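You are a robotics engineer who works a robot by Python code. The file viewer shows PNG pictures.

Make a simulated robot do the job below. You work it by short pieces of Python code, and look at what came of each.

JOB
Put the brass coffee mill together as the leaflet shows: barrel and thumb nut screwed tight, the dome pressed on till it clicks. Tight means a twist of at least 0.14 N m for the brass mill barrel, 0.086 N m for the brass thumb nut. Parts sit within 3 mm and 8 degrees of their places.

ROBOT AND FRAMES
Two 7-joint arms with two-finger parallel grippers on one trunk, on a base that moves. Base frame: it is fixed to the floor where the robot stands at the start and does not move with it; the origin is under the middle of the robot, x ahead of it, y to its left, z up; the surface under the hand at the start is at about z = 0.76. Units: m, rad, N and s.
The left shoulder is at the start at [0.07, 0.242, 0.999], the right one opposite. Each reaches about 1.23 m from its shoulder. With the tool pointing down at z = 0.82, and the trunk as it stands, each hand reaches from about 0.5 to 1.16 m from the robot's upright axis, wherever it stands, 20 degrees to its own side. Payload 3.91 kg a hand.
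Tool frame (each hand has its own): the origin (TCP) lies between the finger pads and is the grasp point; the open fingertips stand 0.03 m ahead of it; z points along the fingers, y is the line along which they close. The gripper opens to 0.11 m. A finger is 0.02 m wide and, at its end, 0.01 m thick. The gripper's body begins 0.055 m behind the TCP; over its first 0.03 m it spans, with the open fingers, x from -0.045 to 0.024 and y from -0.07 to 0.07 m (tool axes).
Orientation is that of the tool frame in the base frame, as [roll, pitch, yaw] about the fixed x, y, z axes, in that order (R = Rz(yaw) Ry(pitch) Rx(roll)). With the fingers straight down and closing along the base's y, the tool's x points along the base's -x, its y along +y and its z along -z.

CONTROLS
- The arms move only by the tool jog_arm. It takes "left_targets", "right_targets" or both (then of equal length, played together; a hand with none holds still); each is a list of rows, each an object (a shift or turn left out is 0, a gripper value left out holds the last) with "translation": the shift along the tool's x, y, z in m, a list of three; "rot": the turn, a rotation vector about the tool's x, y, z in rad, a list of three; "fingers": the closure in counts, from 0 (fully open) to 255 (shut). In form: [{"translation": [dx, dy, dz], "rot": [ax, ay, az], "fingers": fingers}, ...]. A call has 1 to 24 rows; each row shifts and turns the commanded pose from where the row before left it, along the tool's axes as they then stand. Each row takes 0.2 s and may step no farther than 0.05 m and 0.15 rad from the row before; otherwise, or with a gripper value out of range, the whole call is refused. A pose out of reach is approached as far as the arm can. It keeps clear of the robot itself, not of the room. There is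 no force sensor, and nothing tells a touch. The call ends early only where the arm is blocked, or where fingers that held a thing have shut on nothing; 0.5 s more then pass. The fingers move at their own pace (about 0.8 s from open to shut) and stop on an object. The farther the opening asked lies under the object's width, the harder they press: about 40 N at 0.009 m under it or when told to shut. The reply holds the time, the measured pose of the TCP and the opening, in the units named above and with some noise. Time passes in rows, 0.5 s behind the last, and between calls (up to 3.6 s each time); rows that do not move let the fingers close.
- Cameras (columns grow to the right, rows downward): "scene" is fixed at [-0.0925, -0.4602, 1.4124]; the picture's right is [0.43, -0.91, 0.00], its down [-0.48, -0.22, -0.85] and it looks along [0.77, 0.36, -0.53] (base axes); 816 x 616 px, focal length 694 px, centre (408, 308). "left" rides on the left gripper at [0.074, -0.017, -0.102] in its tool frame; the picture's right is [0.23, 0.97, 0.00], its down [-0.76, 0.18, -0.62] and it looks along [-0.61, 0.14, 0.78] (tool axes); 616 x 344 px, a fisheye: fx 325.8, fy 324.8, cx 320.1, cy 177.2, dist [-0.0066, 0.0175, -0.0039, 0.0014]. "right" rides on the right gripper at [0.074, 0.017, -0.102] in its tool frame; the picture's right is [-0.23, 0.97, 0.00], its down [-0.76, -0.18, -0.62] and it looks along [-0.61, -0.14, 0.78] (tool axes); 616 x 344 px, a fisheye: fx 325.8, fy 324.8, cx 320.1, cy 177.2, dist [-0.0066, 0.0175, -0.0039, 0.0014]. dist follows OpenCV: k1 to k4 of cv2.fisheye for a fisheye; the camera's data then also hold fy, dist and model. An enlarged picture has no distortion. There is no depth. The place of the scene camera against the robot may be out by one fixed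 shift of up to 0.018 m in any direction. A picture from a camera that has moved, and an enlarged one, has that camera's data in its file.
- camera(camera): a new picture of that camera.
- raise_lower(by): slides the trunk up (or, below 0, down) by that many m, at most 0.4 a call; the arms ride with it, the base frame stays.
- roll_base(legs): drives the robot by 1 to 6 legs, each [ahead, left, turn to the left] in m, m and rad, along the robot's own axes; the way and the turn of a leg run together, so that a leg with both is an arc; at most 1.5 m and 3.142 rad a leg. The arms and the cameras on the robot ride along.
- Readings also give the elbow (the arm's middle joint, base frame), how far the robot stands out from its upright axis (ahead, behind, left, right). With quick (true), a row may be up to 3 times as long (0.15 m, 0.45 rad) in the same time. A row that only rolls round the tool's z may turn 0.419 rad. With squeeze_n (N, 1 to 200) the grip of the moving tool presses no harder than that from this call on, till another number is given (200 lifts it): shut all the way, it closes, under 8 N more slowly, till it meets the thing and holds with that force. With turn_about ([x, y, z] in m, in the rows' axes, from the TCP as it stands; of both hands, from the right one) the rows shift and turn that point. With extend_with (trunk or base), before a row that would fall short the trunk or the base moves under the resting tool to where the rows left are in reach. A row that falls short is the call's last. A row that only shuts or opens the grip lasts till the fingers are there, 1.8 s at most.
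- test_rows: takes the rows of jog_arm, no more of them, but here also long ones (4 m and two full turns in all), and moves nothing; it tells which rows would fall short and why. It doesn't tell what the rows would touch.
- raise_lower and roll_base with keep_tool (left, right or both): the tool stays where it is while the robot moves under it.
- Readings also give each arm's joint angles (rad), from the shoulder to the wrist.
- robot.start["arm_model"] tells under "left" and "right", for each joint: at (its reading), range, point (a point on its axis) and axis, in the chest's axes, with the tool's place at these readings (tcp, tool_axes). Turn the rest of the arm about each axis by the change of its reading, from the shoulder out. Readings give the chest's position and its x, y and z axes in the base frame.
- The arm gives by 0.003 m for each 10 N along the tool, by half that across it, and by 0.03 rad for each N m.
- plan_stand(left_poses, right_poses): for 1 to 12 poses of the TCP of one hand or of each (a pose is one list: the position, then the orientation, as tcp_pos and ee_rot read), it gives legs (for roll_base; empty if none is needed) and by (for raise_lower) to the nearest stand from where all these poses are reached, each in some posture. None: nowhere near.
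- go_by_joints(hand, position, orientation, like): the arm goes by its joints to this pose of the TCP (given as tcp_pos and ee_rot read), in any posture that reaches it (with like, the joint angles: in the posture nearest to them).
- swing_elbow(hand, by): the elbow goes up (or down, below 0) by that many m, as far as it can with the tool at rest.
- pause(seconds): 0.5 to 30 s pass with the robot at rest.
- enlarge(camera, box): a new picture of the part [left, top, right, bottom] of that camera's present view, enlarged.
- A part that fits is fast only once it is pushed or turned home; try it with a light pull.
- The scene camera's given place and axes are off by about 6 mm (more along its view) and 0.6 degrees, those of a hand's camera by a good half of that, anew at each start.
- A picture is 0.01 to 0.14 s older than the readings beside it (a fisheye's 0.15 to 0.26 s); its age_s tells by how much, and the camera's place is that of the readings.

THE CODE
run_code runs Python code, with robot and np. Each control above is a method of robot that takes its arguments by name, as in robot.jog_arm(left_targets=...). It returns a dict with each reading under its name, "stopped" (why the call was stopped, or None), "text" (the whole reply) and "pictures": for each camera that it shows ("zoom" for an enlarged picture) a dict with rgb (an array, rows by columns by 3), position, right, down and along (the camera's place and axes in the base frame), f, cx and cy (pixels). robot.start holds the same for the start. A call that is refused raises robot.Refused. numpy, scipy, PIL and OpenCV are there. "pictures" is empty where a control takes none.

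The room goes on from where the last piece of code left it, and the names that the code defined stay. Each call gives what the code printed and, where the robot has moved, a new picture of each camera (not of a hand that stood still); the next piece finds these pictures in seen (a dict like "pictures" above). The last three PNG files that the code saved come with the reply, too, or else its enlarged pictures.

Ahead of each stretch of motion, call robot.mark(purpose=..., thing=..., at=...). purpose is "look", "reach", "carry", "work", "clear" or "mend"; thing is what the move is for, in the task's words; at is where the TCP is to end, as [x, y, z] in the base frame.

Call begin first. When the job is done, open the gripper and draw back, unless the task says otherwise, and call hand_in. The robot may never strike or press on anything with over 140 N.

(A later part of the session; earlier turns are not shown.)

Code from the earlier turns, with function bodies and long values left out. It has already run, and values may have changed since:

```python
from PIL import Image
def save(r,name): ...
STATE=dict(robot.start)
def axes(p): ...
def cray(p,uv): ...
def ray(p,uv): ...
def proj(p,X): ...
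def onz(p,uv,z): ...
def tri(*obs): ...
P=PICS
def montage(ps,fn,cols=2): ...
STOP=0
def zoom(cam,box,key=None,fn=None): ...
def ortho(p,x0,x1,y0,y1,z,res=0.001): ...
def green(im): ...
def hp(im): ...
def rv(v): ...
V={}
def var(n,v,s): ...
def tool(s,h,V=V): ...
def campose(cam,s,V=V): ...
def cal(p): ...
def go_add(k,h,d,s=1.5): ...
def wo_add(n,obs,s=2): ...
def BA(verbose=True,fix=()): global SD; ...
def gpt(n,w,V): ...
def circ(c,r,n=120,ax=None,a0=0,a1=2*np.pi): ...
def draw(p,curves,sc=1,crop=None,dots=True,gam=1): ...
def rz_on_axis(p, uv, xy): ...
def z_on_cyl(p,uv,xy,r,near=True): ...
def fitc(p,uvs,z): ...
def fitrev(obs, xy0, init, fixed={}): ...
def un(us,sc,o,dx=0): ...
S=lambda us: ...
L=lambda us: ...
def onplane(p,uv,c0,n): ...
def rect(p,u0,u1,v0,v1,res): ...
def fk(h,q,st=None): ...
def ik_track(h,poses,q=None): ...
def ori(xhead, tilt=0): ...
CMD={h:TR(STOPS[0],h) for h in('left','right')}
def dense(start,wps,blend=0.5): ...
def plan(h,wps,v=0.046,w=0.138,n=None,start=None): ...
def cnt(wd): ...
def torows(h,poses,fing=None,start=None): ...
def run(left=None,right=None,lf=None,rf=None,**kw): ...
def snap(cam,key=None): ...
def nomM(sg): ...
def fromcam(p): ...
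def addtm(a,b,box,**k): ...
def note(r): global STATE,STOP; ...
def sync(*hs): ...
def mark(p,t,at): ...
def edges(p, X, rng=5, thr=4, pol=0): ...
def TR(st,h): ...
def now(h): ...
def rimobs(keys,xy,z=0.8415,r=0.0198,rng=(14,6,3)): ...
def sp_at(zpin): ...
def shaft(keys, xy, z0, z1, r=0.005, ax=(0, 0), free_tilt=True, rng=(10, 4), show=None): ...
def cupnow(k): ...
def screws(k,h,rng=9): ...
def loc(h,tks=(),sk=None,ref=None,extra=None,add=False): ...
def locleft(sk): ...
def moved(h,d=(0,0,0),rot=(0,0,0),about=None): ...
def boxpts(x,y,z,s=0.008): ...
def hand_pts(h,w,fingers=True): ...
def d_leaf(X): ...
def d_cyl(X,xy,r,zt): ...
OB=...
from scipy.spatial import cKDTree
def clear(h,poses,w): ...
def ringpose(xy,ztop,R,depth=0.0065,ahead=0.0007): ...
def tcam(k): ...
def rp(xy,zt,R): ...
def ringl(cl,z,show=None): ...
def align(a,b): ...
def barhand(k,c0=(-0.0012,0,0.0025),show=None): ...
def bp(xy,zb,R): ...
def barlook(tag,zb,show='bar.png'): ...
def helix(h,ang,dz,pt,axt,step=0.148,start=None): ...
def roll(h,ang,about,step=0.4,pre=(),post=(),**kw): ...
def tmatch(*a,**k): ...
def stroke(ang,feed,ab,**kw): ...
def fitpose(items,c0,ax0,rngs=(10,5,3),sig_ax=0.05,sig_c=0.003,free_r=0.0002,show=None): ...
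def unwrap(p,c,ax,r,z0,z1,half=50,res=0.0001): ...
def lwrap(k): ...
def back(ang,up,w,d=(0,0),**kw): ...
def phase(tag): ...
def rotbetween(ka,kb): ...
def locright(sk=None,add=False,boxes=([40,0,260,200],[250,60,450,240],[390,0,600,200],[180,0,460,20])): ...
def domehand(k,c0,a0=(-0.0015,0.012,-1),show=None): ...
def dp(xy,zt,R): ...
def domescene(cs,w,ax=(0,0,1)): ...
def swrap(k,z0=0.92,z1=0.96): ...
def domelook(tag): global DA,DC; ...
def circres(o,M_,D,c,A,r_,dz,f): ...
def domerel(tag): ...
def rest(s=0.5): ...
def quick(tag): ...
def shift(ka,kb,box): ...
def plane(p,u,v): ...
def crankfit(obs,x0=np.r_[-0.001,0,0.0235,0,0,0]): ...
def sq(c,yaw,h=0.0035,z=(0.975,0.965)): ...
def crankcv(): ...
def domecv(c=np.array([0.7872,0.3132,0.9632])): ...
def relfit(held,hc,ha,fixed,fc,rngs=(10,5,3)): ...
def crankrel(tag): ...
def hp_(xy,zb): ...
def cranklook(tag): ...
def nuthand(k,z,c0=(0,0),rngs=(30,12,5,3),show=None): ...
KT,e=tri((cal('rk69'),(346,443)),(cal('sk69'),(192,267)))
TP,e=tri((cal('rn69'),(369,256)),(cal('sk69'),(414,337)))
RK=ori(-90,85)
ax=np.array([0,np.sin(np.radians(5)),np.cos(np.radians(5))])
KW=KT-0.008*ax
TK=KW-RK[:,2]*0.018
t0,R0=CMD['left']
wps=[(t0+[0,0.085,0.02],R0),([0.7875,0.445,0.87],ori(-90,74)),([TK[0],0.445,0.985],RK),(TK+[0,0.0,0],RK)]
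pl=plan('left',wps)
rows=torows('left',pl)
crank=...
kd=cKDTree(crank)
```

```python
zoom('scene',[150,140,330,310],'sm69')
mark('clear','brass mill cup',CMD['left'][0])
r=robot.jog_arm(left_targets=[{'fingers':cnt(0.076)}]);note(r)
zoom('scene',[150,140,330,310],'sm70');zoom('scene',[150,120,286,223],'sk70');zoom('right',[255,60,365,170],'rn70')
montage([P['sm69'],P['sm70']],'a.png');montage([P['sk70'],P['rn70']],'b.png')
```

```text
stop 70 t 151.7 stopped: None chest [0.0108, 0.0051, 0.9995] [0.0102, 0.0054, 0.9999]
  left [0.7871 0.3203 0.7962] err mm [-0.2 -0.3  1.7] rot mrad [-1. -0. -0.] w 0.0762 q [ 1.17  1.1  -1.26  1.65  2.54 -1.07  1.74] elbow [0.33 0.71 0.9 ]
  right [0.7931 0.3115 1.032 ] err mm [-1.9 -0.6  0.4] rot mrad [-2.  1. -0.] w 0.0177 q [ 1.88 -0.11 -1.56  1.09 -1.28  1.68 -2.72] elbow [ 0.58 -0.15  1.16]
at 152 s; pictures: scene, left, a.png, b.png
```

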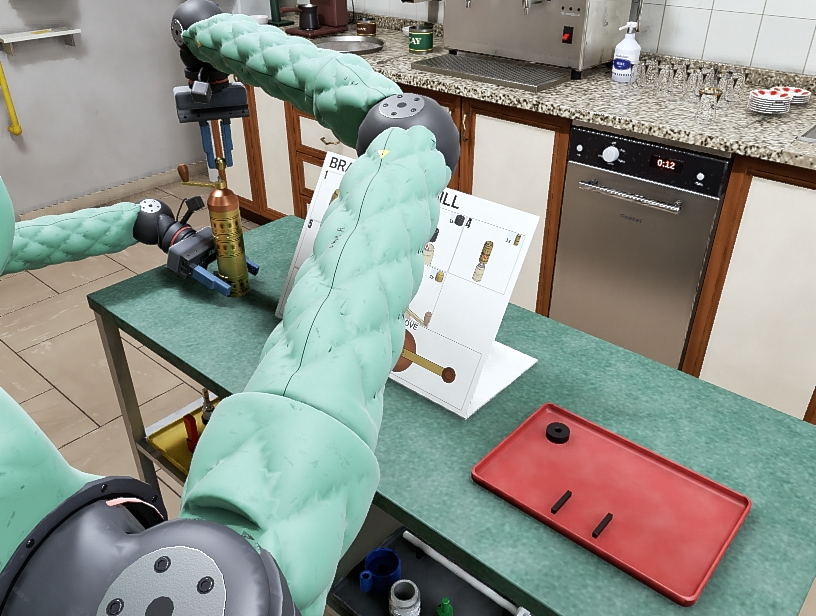

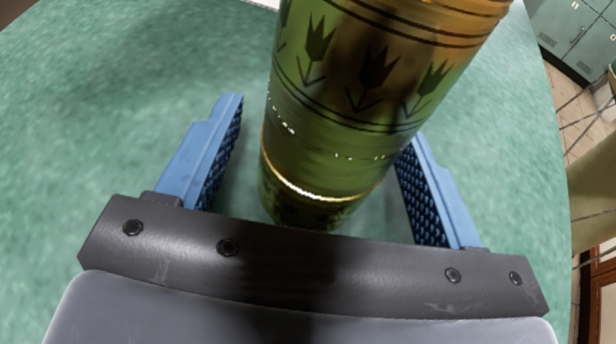

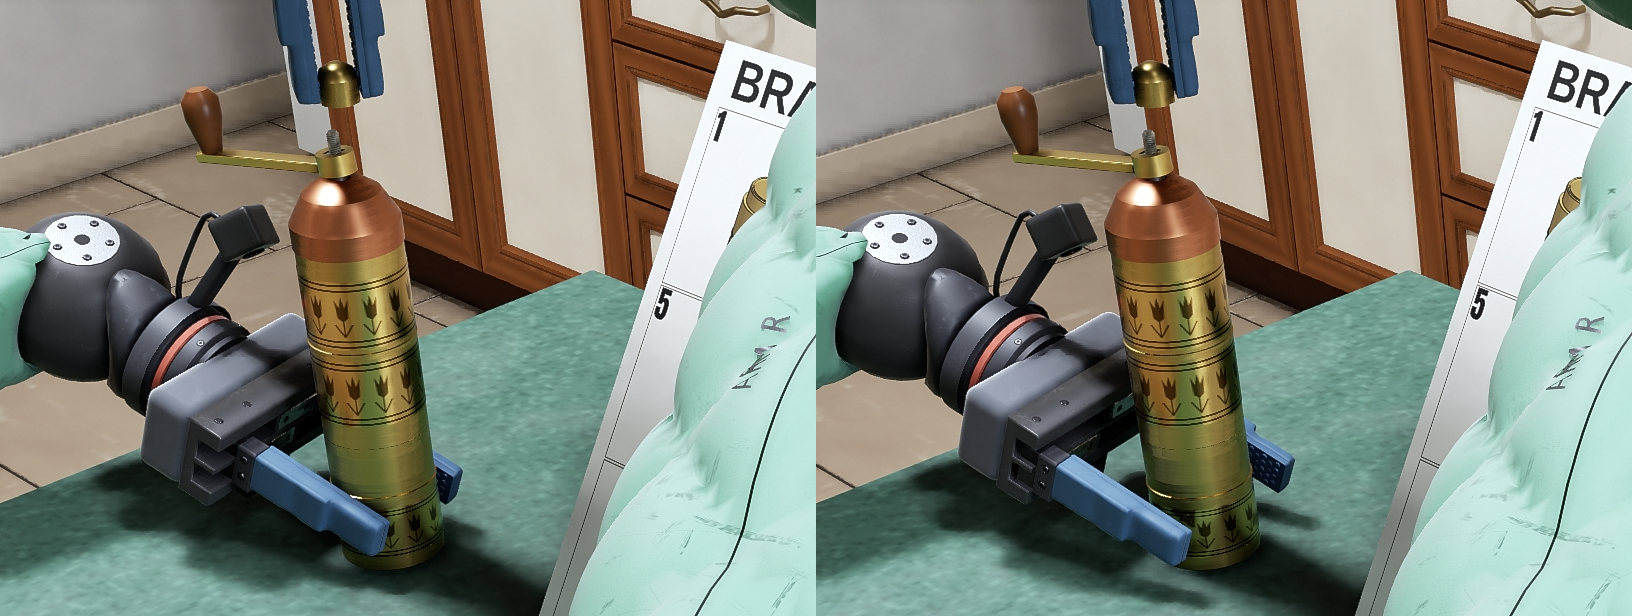

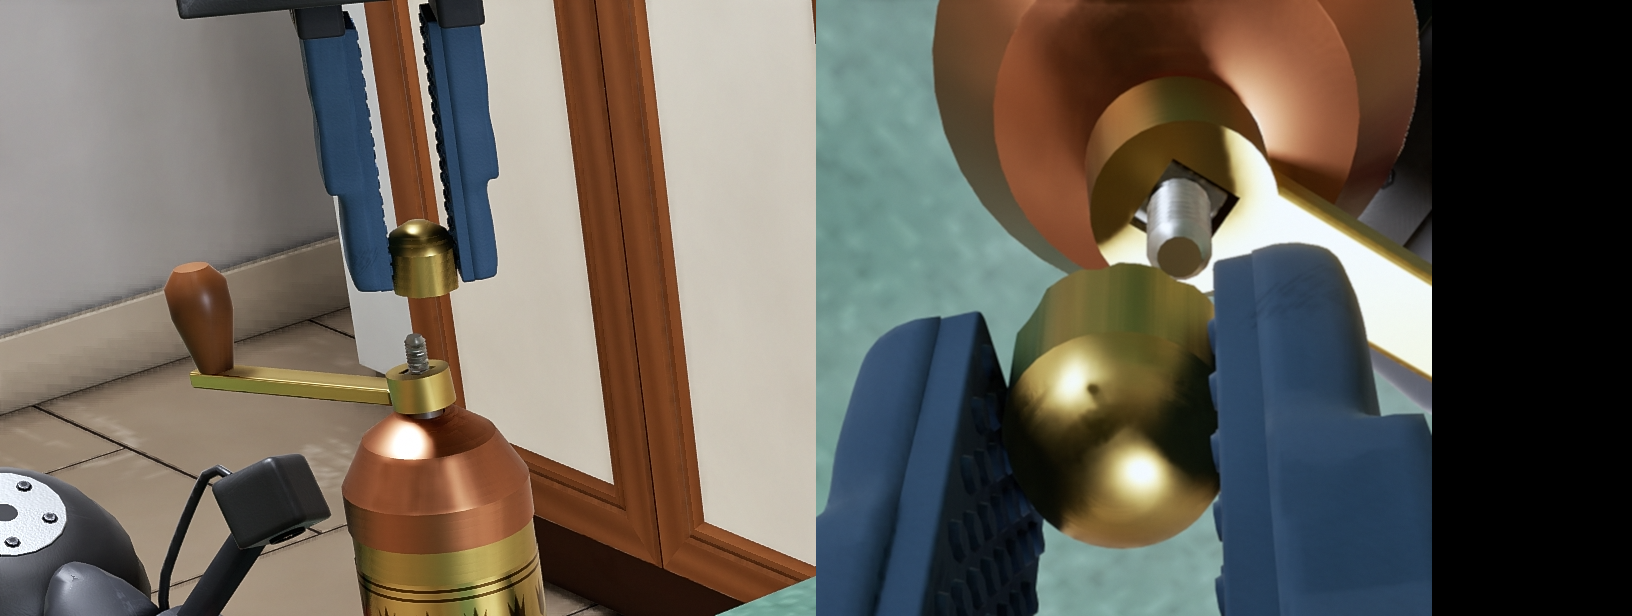

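```python
TK=np.array([0.7883,0.4115,0.9877])
t0,R0=CMD['left']
wps=[(t0+[0,0.085,0.02],R0),([0.7875,0.445,0.87],ori(-90,74)),([TK[0],0.445,0.985],RK),(TK,RK)]
pl=plan('left',wps,v=0.036)
print(len(pl),[p[0][1].round(3) for p in pl])
mark('reach','crank knob, to hold the spindle',TK)
run(left=pl,lf={5:cnt(0.038)})
rest()
zoom('scene',[130,120,266,223],'sk72');zoom('right',[255,60,365,170],'rn72');zoom('right',[370,90,510,230],'rk72');zoom('left',[240,40,400,200],'lk72')
montage([P['sk72'],P['rn72']],'a.png');montage([P['rk72'],P['lk72']],'b.png')
```

```text
10 [np.float64(0.334), np.float64(0.362), np.float64(0.395), np.float64(0.422), np.float64(0.438), np.float64(0.444), np.float64(0.445), np.float64(0.44), np.float64(0.423), np.float64(0.412)]
stop 71 t 154.1 stopped: None chest [0.01, 0.0051, 0.9989] [0.0101, 0.0057, 0.9999]
  left [0.7876 0.4114 0.9891] err mm [-0.7 -0.1  1.4] rot mrad [-2.  1.  3.] w 0.0382 q [ 1.    1.1  -0.74  1.57  2.69 -1.29  1.91] elbow [0.31 0.71 0.88]
  right [0.7929 0.3119 1.032 ] err mm [-2.1 -0.2  0.4] rot mrad [-1. -0.  1.] w 0.0177 q [ 1.88 -0.11 -1.56  1.09 -1.28  1.68 -2.72] elbow [ 0.58 -0.15  1.16]
stop 72 t 154.6 stopped: None chest [0.01, 0.0051, 0.9988] [0.0101, 0.0057, 0.9999]
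  left [0.7879 0.411  0.9892] err mm [-0.4 -0.5  1.5] rot mrad [-1.  1.  3.] w 0.0382 q [ 1.    1.1  -0.74  1.57  2.69 -1.29  1.91] elbow [0.31 0.71 0.88]
  right [0.7932 0.3115 1.0321] err mm [-1.8 -0.6  0.5] rot mrad [-1.  1. -0.] w 0.0177 q [ 1.88 -0.11 -1.56  1.09 -1.28  1.68 -2.72] elbow [ 0.58 -0.15  1.16]
at 155 s; pictures: scene, left, a.png, b.png
```

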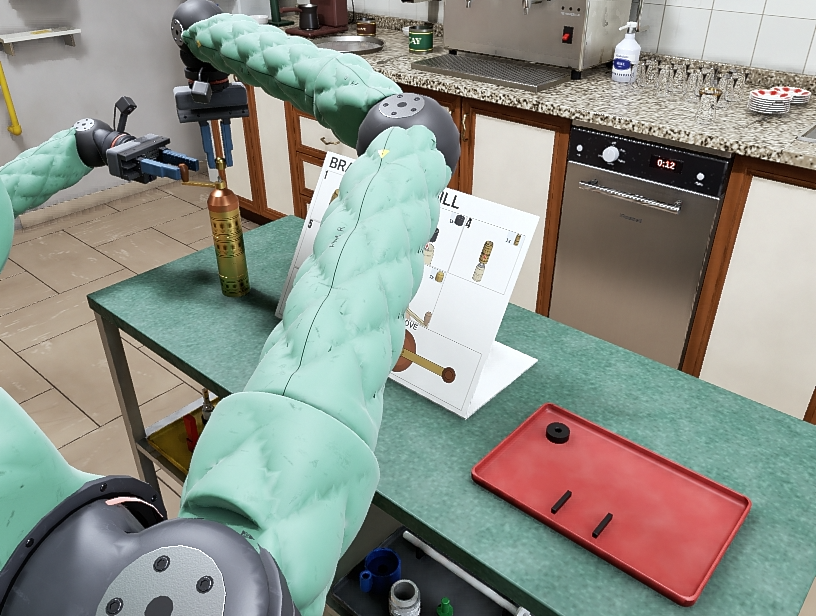

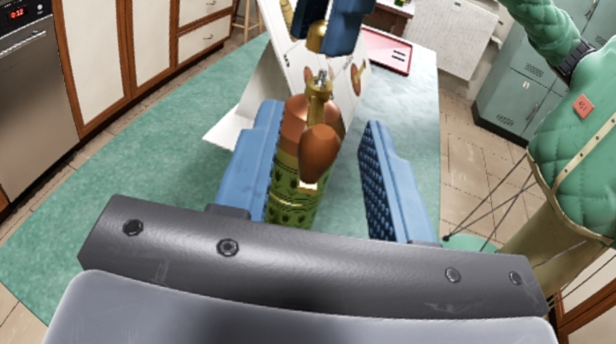

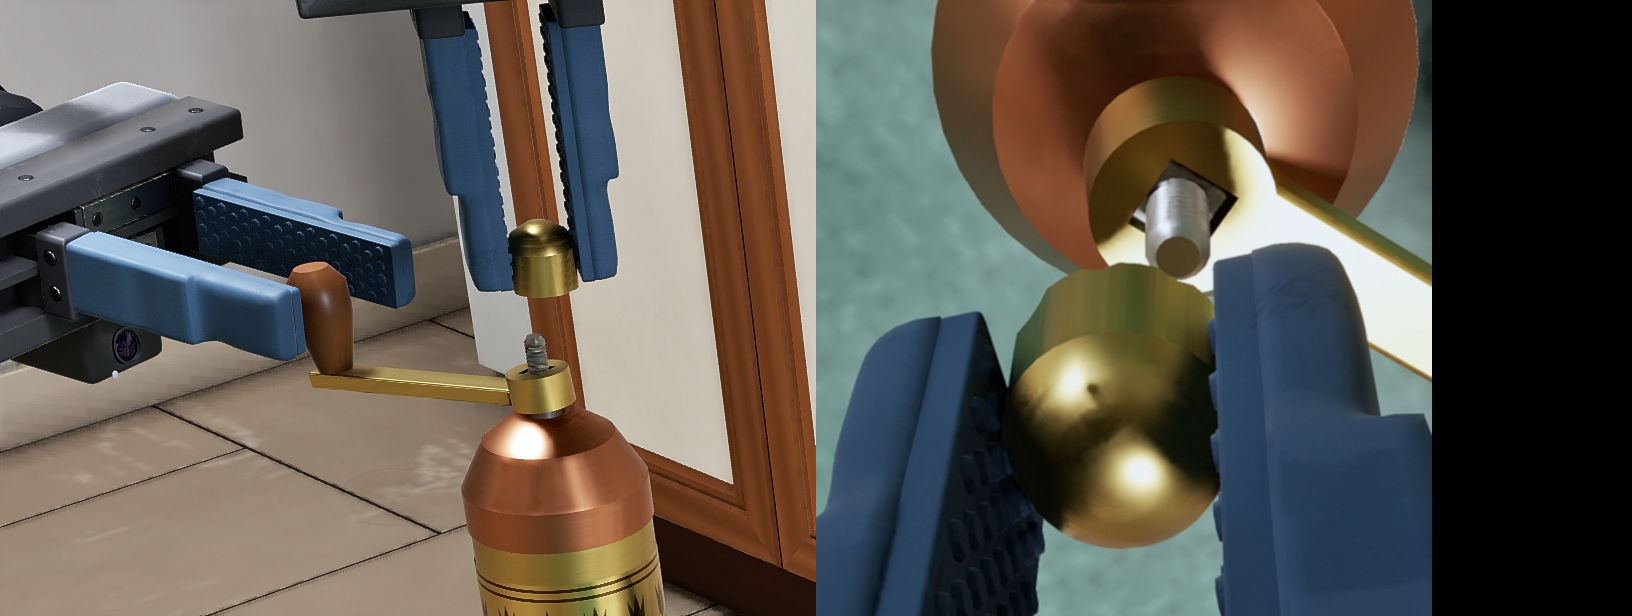

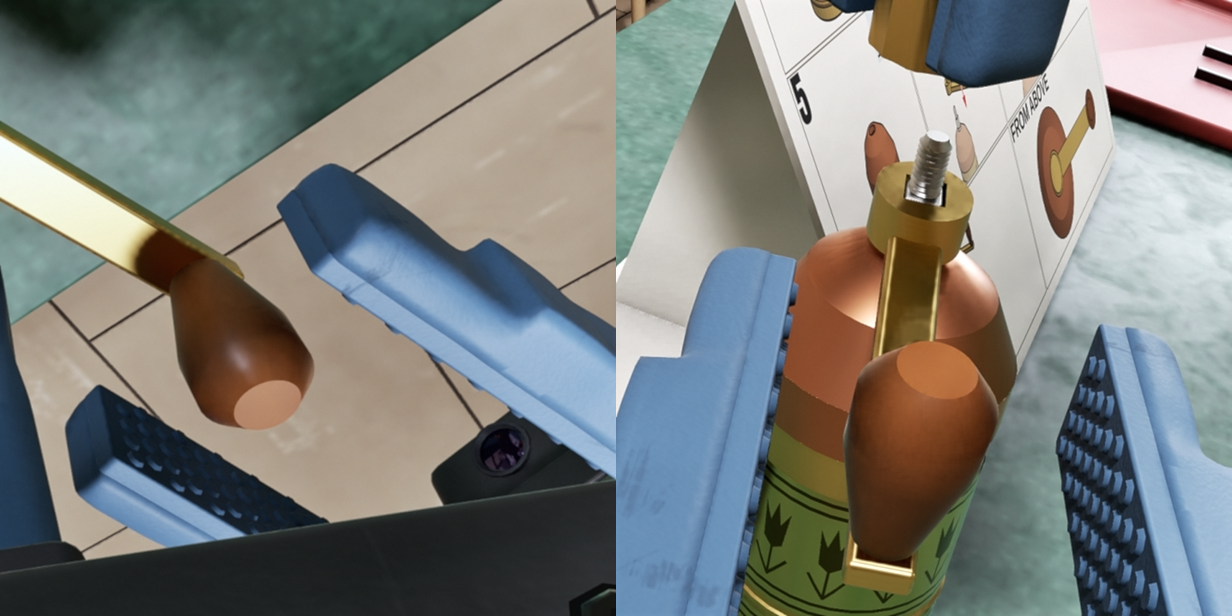

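```python
V[('n',72,'right')]=np.zeros(6)
t,R=now('left')
X,e=tri((cal('lk72'),(321,371)),(cal('sk72'),(311,268)));print('knob top',X,e,'in tool',(X-t)@R)
X2,e=tri((cal('lk72'),(321,134)),(cal('sk72'),(534,337)));print('tip',X2,e)
o,d=ray(tcam('lk72'),(321,371));print(o+d*((0.0165-o[2])/d[2]))
zoom('left',[270,15,370,115],'ln72');zoom('scene',[190,150,250,200],'sn72')
montage([P['ln72'],P['sn72']],'a.png')
```

```text
knob top [0.789  0.3947 0.9936] [5.632342026720376e-05, 5.6323420267376926e-05] in tool [ 0.0058 -0.0011  0.0159]
tip [0.7882 0.3137 0.9856] [0.00021670208939579682, 0.0002167020893954912]
[ 0.0054 -0.001   0.0165]
at 155 s; pictures: a.png
```

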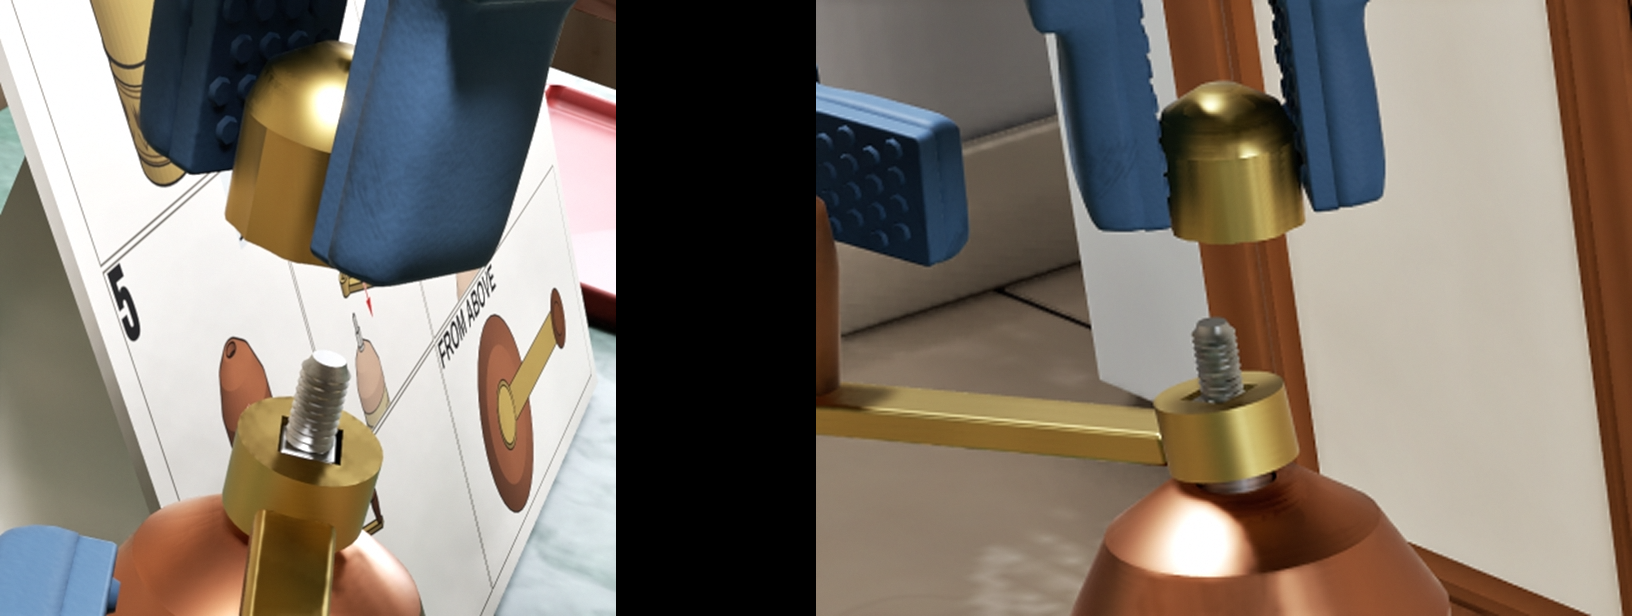

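```python
NUT=nuthand('rn72',0.0219,show='a.png')
tr,Rr=now('right')
TP,e=tri((cal('ln72'),(330,358)),(cal('sn72'),(398,323)));print('tip',TP,e)
# right-camera ray to the tip, in tool frame
o,d=ray(tcam('rn72'),(361,257));
for z in (0.045,0.046,0.047): print(o+d*((z-o[2])/d[2]))
print('tip in tool by readings',(TP-tr)@Rr)
c=tr+Rr@NUT
cs=[circ(c,0.0094,40),circ(c-[0,0,0.012],0.0094,40),circ(TP,0.002,12)]
montage([draw(cal('ln72'),cs),draw(cal('sn72'),cs),draw(cal('rn72'),cs)],'b.png',3)
print(c)
```

```text
centre [ 0.0002 -0.0004  0.0219] axis [-0.  0. -1.] dr mm [0.] inl 0.88 [18]
tip [0.7881 0.3136 0.9856] [0.0001210099404274891, 0.00012100994042733832]
[0.0036 0.0053 0.045 ]
[0.0032 0.0052 0.046 ]
[0.0027 0.0051 0.047 ]
tip in tool by readings [0.0019 0.0049 0.0464]
[0.7932 0.3112 1.0102]
at 155 s; pictures: a.png
```

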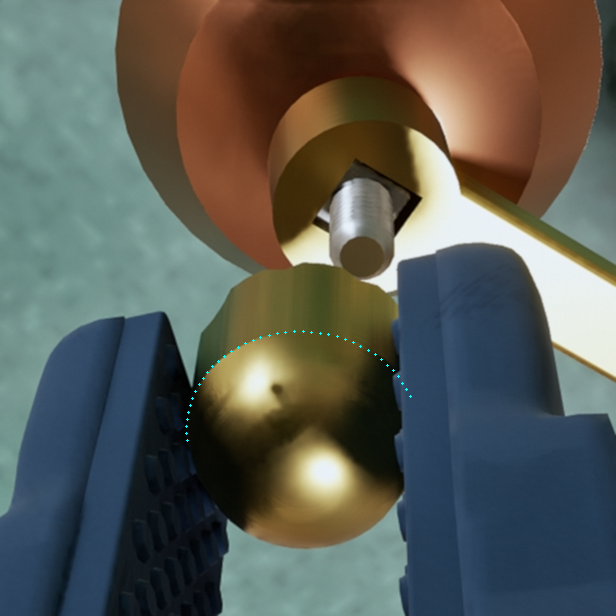

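View /workdir/runs/start0/b.png

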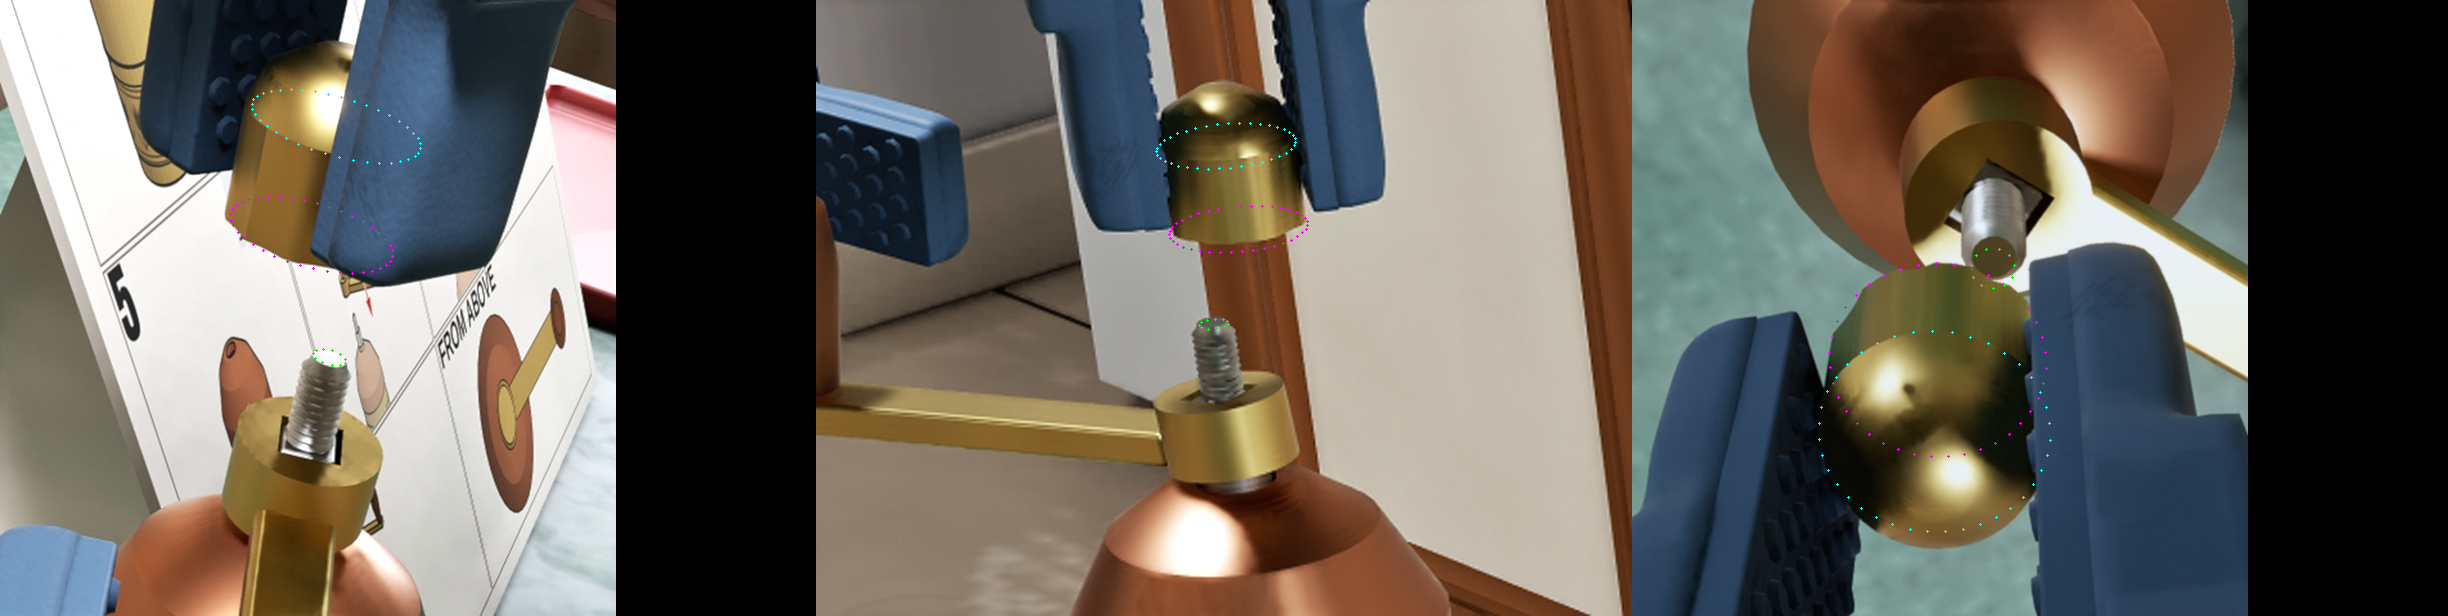

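```python
tl,Rl=CMD['left']
tl2=tl+[0.0004,-0.0023,0.0072]
mark('reach','crank knob, to hold the spindle',tl)
r=robot.jog_arm(left_targets=[{'fingers':255}],squeeze_n=8);note(r)
tr,Rr=CMD['right']
# level the right tool about the nut's bottom, then go over the tip
nb=np.array([0.0002,-0.0004,0.0338])
Rr2=align(Rr[:,2],[0,0,-1])@Rr
tr2=tr+Rr@nb+np.array([-0.006,0.002,-0.0100])-Rr2@nb
mark('carry','brass thumb nut',tr2)
run(left=plan('left',[(tl2,Rl)],n=3),right=plan('right',[(tr2,Rr2)],n=3))
rest()
def look3():
    s=str(STOP);zoom('left',[270,30,370,130],'ln'+s);zoom('scene',[190,150,250,200],'sn'+s);zoom('right',[255,60,365,170],'rn'+s);zoom('scene',[130,120,266,223],'sk'+s)
    montage([P['sn'+s],P['ln'+s],P['sk'+s],P['rn'+s]],'a.png')
look3()
```

```text
stop 73 t 156.4 stopped: None chest [0.0099, 0.0052, 0.9988] [0.01, 0.0057, 0.9999]
  left [0.7875 0.4113 0.9889] err mm [-0.8 -0.2  1.2] rot mrad [-5.  1.  1.] w 0.0174 q [ 1.    1.1  -0.74  1.57  2.69 -1.29  1.91] elbow [0.31 0.71 0.88]
  right [0.7931 0.3116 1.0321] err mm [-1.9 -0.5  0.5] rot mrad [-2. -0. -0.] w 0.0177 q [ 1.88 -0.11 -1.56  1.09 -1.28  1.68 -2.72] elbow [ 0.58 -0.15  1.16]
stop 74 t 157.6 stopped: None chest [0.0104, 0.0056, 0.9993] [0.0102, 0.0058, 0.9999]
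  left [0.7876 0.4087 0.996 ] err mm [-1.1 -0.5  1.1] rot mrad [-5.  1.  1.] w 0.0174 q [ 0.95  1.06 -0.64  1.57  2.63 -1.31  1.96] elbow [0.32 0.7  0.86]
  right [0.7888 0.3148 1.0237] err mm [-0.   0.6  2.1] rot mrad [ 1.  5. -1.] w 0.0177 q [ 1.88 -0.1  -1.57  1.11 -1.29  1.67 -2.7 ] elbow [ 0.58 -0.15  1.16]
stop 75 t 158.1 stopped: None chest [0.0104, 0.0056, 0.9993] [0.0101, 0.0058, 0.9999]
  left [0.7876 0.4086 0.9957] err mm [-1.1 -0.6  0.8] rot mrad [-5.  1.  1.] w 0.0174 q [ 0.95  1.06 -0.64  1.57  2.63 -1.31  1.96] elbow [0.32 0.71 0.86]
  right [0.7885 0.315  1.0237] err mm [-0.3  0.8  2.1] rot mrad [ 1.  5. -1.] w 0.0177 q [ 1.88 -0.1  -1.57  1.11 -1.29  1.67 -2.7 ] elbow [ 0.58 -0.15  1.16]
at 158 s; pictures: scene, right, left, a.png
```

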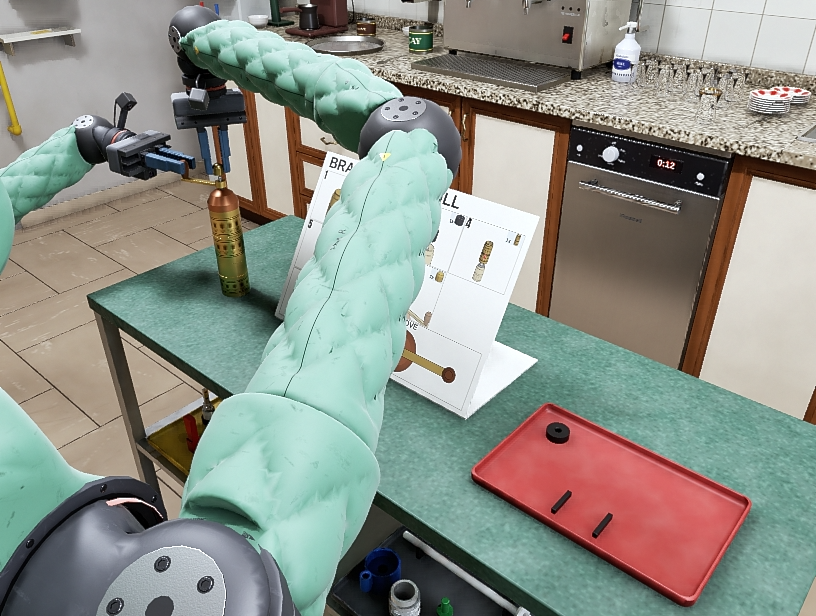

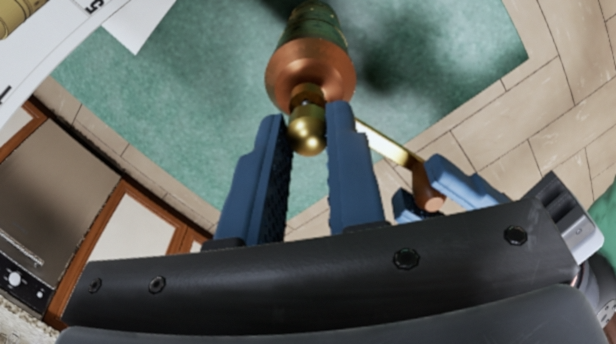

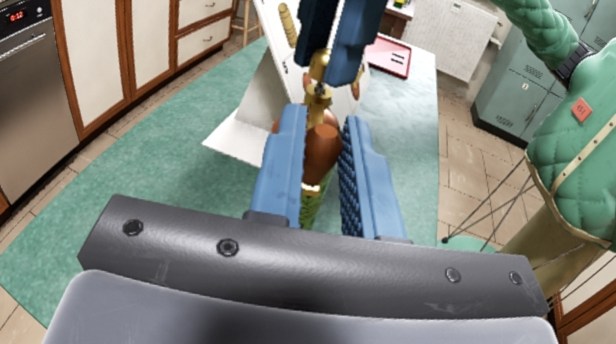

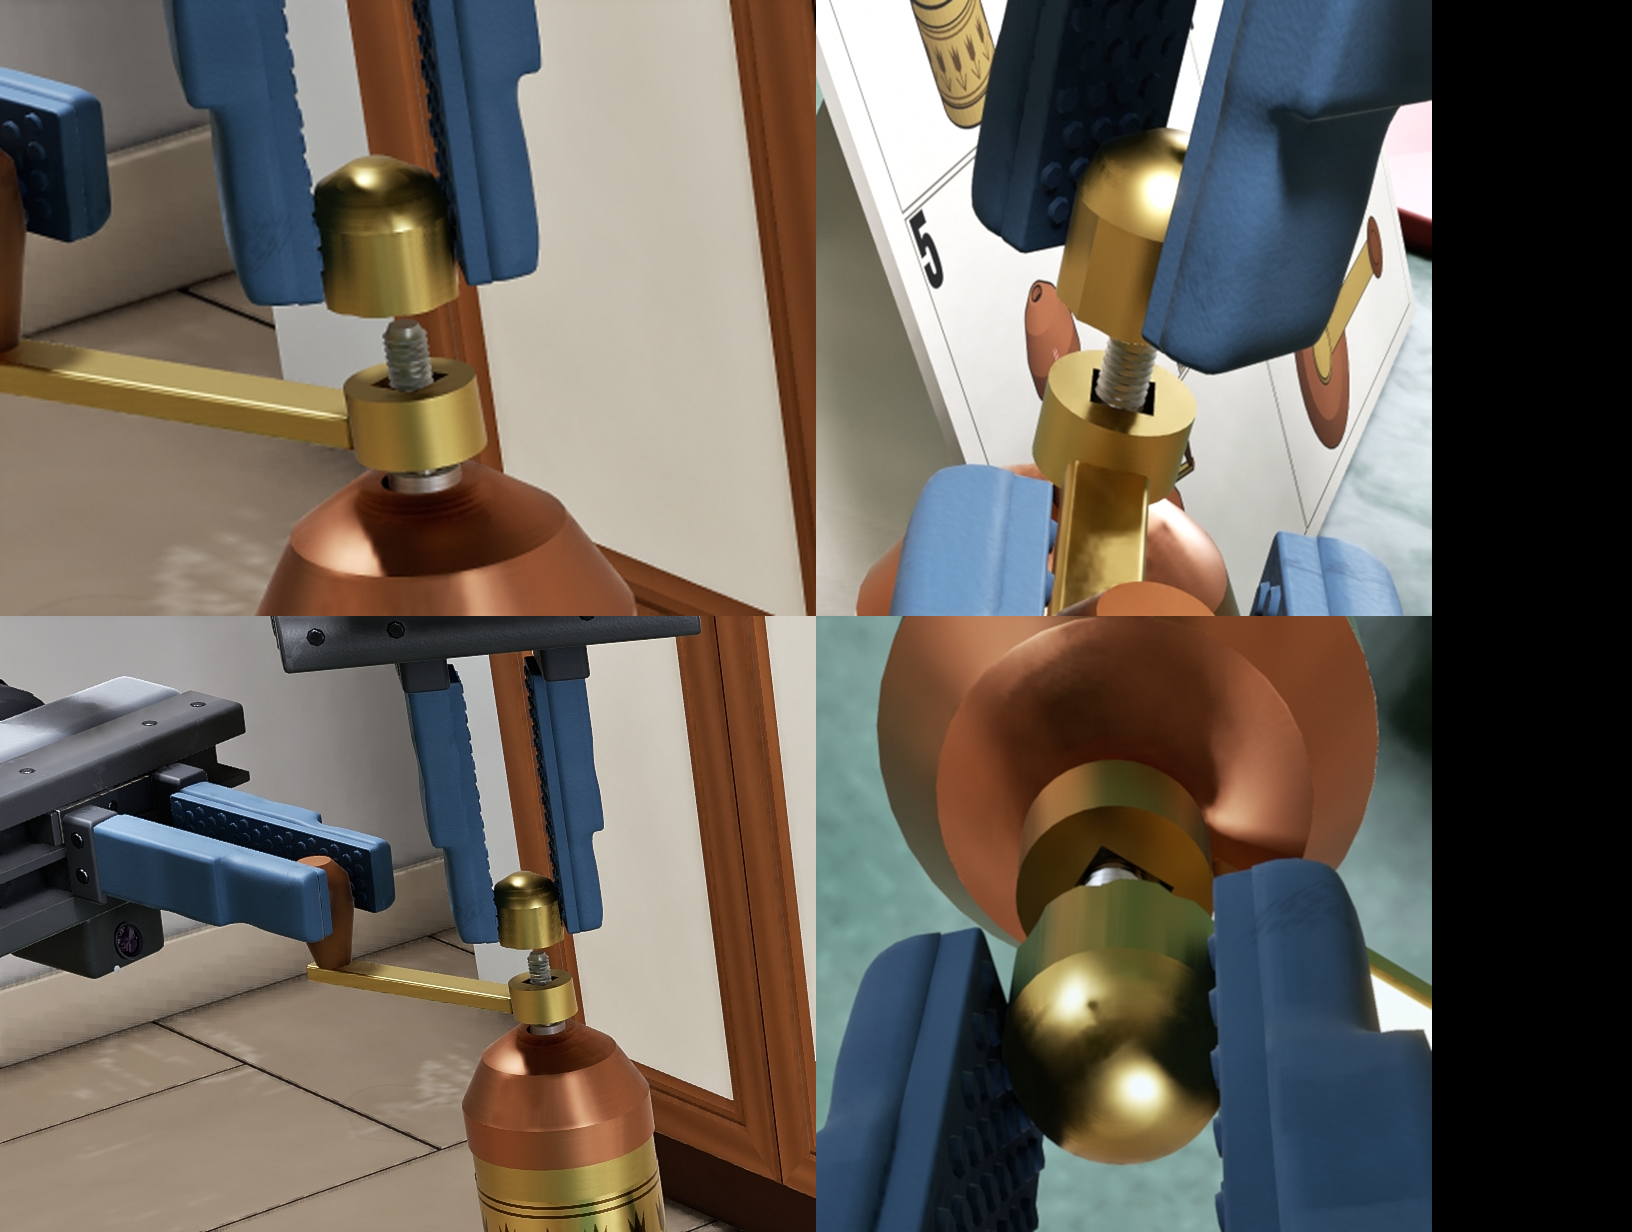

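```python
tr,Rr=now('right');c=tr+Rr@NUT
cn,an=fitpose([(cal('sn75'),0.0092,-0.012,130,310,0),(cal('sn75'),0.0093,0,170,280,0),(cal('ln75'),0.0092,-0.012,10,100,0),(cal('ln75'),0.0093,0,20,100,0)],c+[0.001,0,0.001],[0,0,1.],rngs=(12,6,3),sig_ax=0.002,show='b.png')
ch,ah=fitpose([(cal('sn75'),0.009,0,100,350,0),(cal('sn75'),0.009,-0.010,150,300,0),(cal('ln75'),0.009,0,-50,200,0)],[0.788,0.3136,0.977],[0,0,1.],rngs=(12,6,3),sig_ax=0.05,show='c.png')
print('nut by readings',c,'by cams',cn)
TB,e=tri((cal('ln75'),(306,399)),(cal('sn75'),(412,385)));print('stud base',TB,e)
o,d=ray(cal('sn75'),(402,323));print('tip',o+d*((TB[0]-o[0])/d[0]))
montage([np.array(Image.open('b.png')),np.array(Image.open('c.png'))],'a.png',1)
```

```text
centre [0.7895 0.315  1.0027] axis [0.0005 0.0009 1.    ] dr mm [ 0.08 -0.3   0.01 -0.11] inl 0.82 [11, 6, 9, 9]
centre [0.787  0.3124 0.9775] axis [0.021  0.0883 0.9959] dr mm [ 0.13 -0.27 -0.04] inl 0.84 [41, 30, 49]
nut by readings [0.7885 0.3146 1.0018] by cams [0.7895 0.315  1.0027]
stud base [0.7872 0.3125 0.9766] [0.0006563249988652524, 0.000656324998865147]
tip [0.7872 0.312  0.9863]
at 158 s; pictures: b.png, c.png, a.png
```

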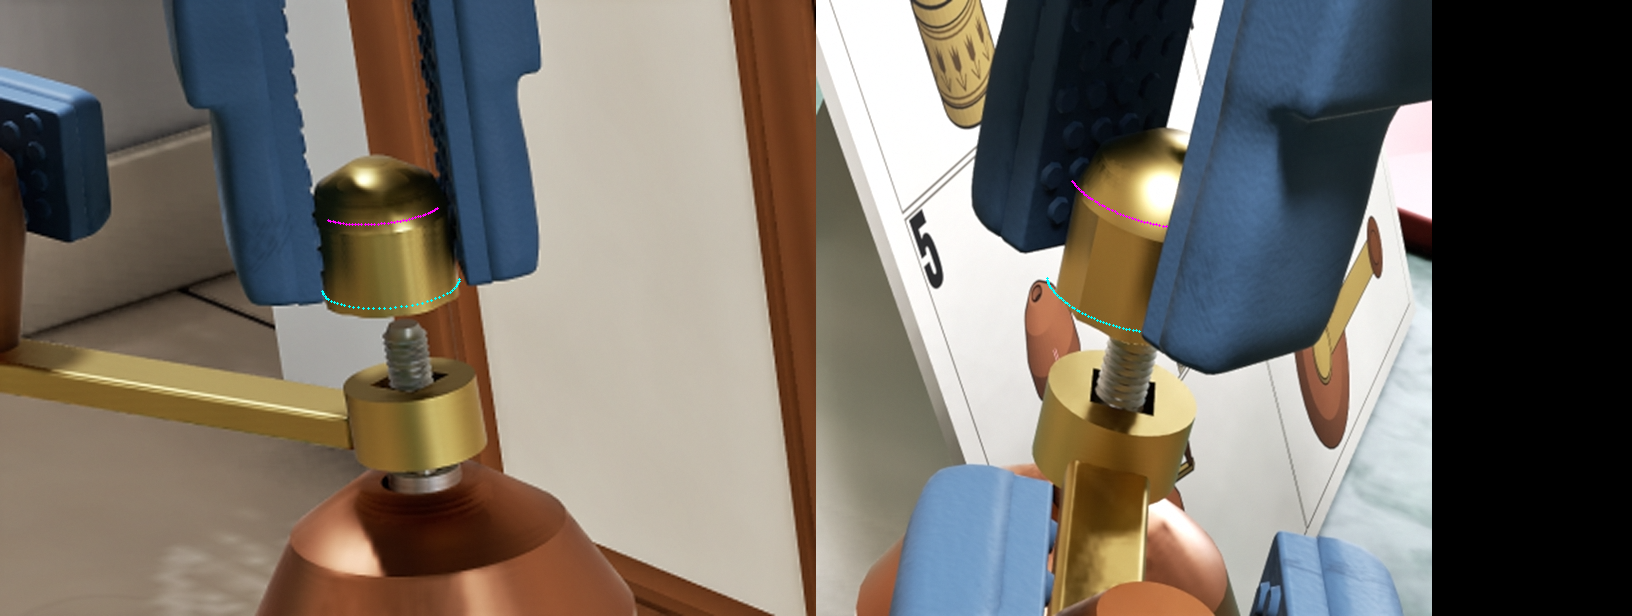

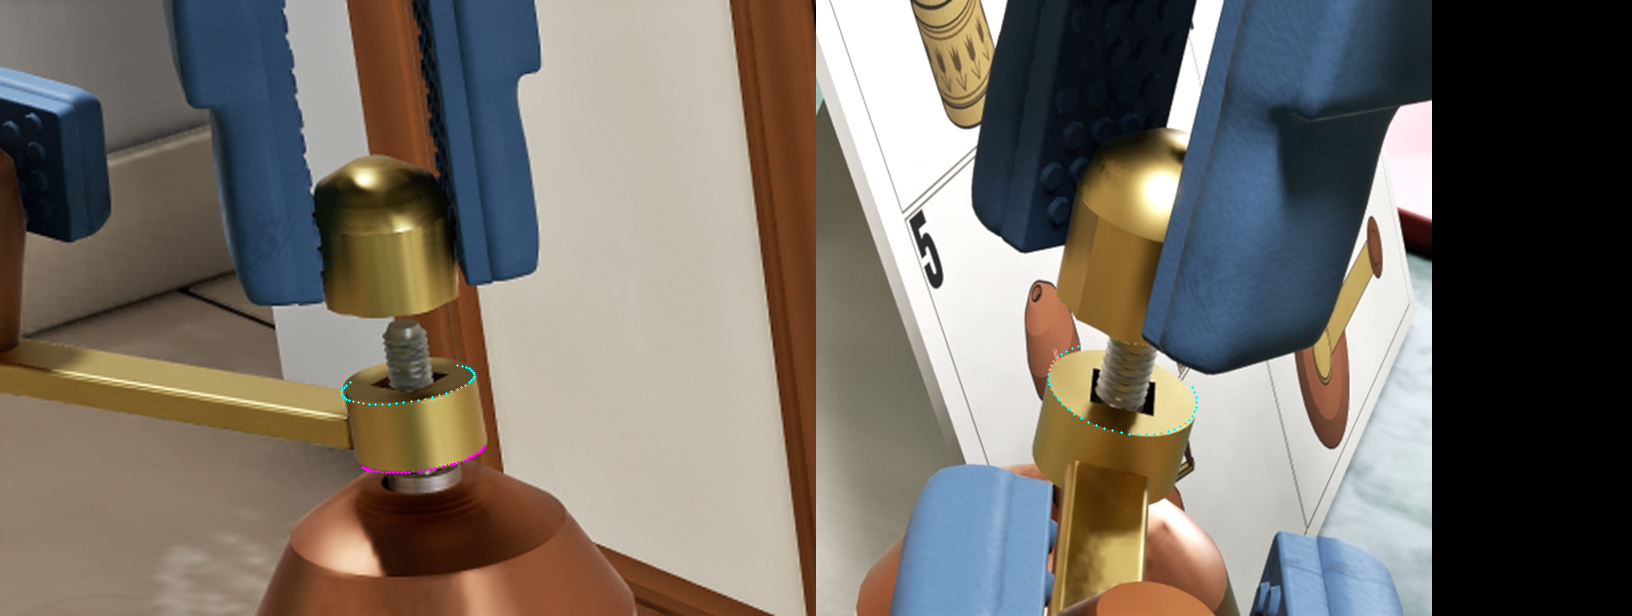

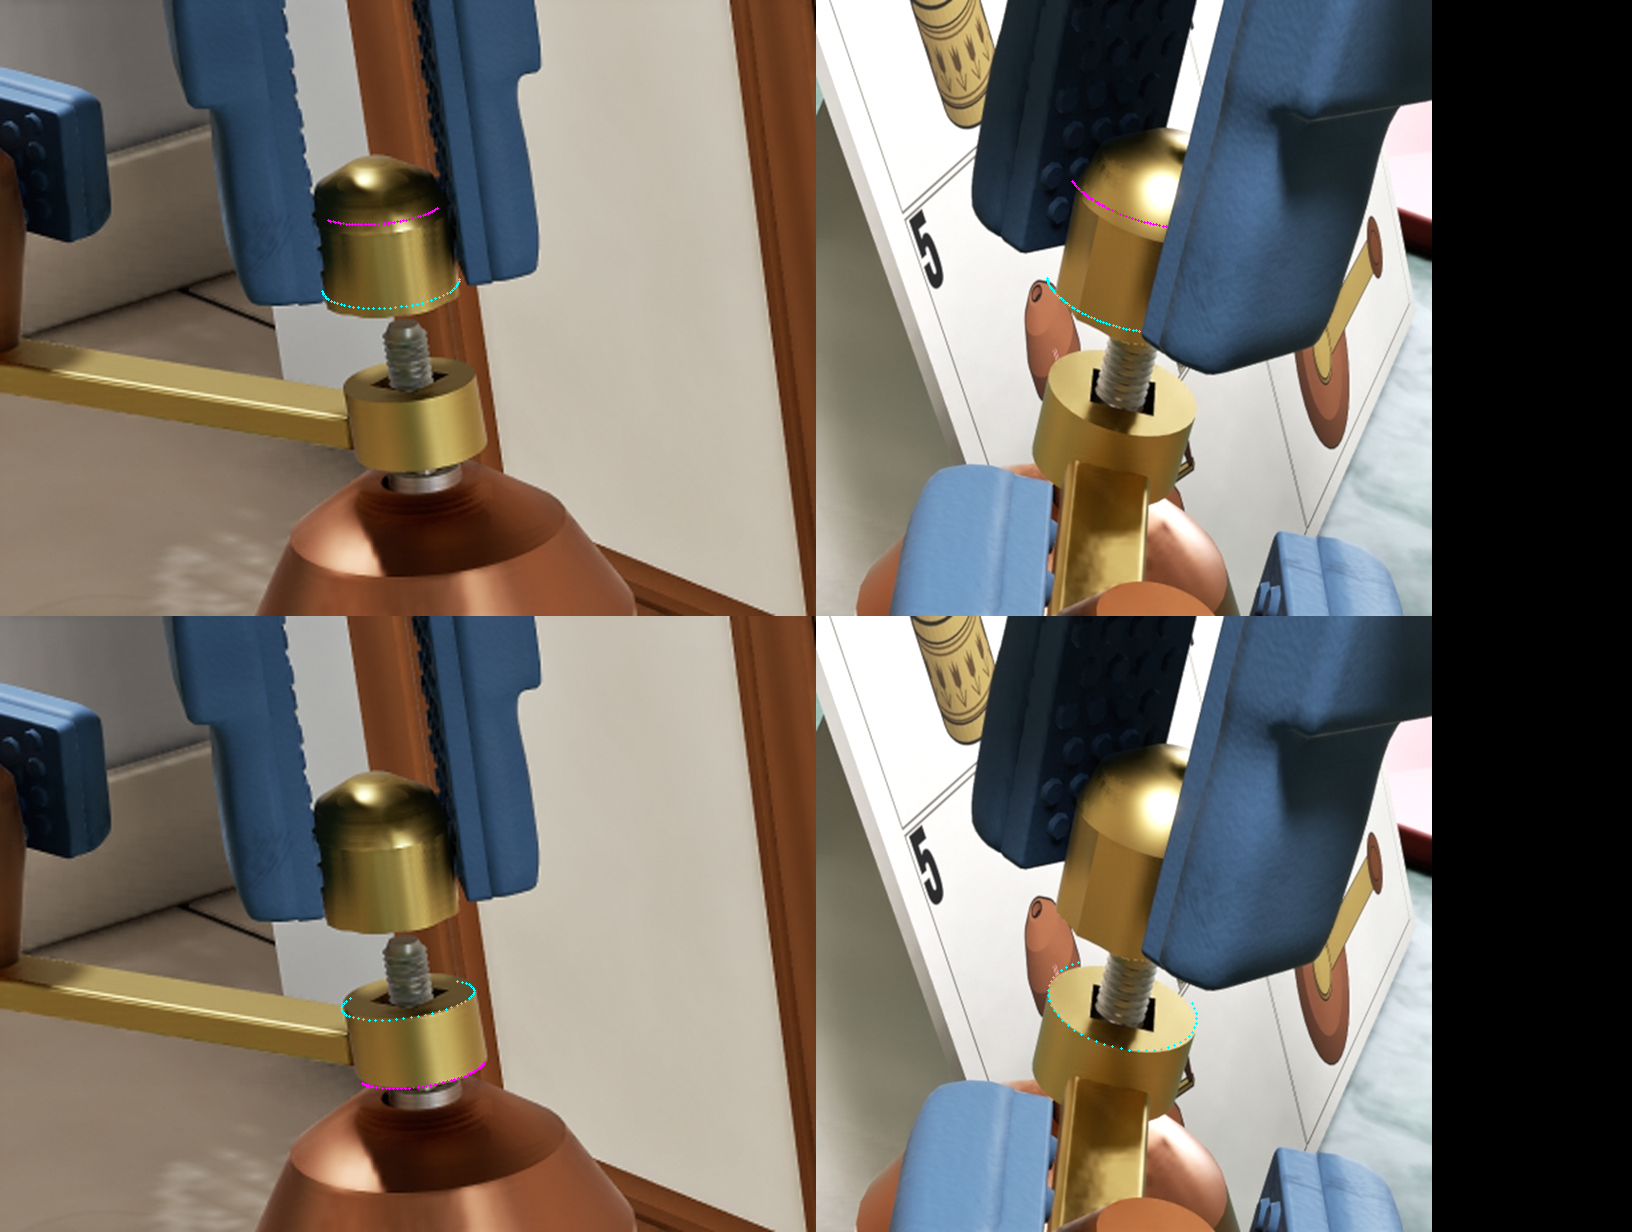

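```python
cn,an=fitpose([(cal('sn75'),0.0090,-0.012,130,310,0),(cal('sn75'),0.0093,0,170,280,0),(cal('ln75'),0.0090,-0.012,10,100,0),(cal('ln75'),0.0093,0,20,100,0)],[0.7883,0.314,1.0018],[0,0,1.],rngs=(8,5,3),sig_ax=0.002,show='b.png')
# dome in the right camera, tool frame
tr,Rr=now('right');ct=tcam('rn75')
d0=(np.array([0.7872,0.3132,0.9632])-tr)@Rr
cd,ad=fitpose([(ct,0.019,-0.0069,0,360,0),(ct,0.0268,-0.021,0,360,0)],d0,[0,0,-1.],rngs=(14,6,3),sig_ax=0.003,sig_c=np.array([0.003,0.003,0.0005]),show='c.png')
h0=(ch-tr)@Rr
cht,aht=fitpose([(ct,0.009,0,90,270,0),(ct,0.009,-0.01,110,250,0)],h0,np.array([0,0.045,1])@Rr,rngs=(14,6,3),sig_ax=0.01,sig_c=np.array([0.003,0.003,0.0003]),show='d.png')
print('dome rel nut (world axes)',Rr@(cd-NUT),' hub rel nut',Rr@(cht-NUT),' hub rel nut by scene+left',ch-cn)
```

```text
centre [0.789  0.3149 1.0013] axis [0.0006 0.0039 1.    ] dr mm [ 0.07 -0.12 -0.37 -0.03] inl 0.86 [36, 16, 14, 15]
centre [ 0.0016 -0.0006  0.0603] axis [ 0.001   0.0025 -1.    ] dr mm [0.1 0.1] inl 0.92 [46, 33]
centre [ 0.0018 -0.0009  0.0462] axis [-0.0323  0.0277 -0.9991] dr mm [0.12 0.07] inl 1.0 [36, 26]
dome rel nut (world axes) [-0.0011 -0.0011 -0.0384]  hub rel nut [-0.0009 -0.0016 -0.0243]  hub rel nut by scene+left [-0.0021 -0.0025 -0.0239]
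at 158 s; pictures: b.png, c.png, d.png
```

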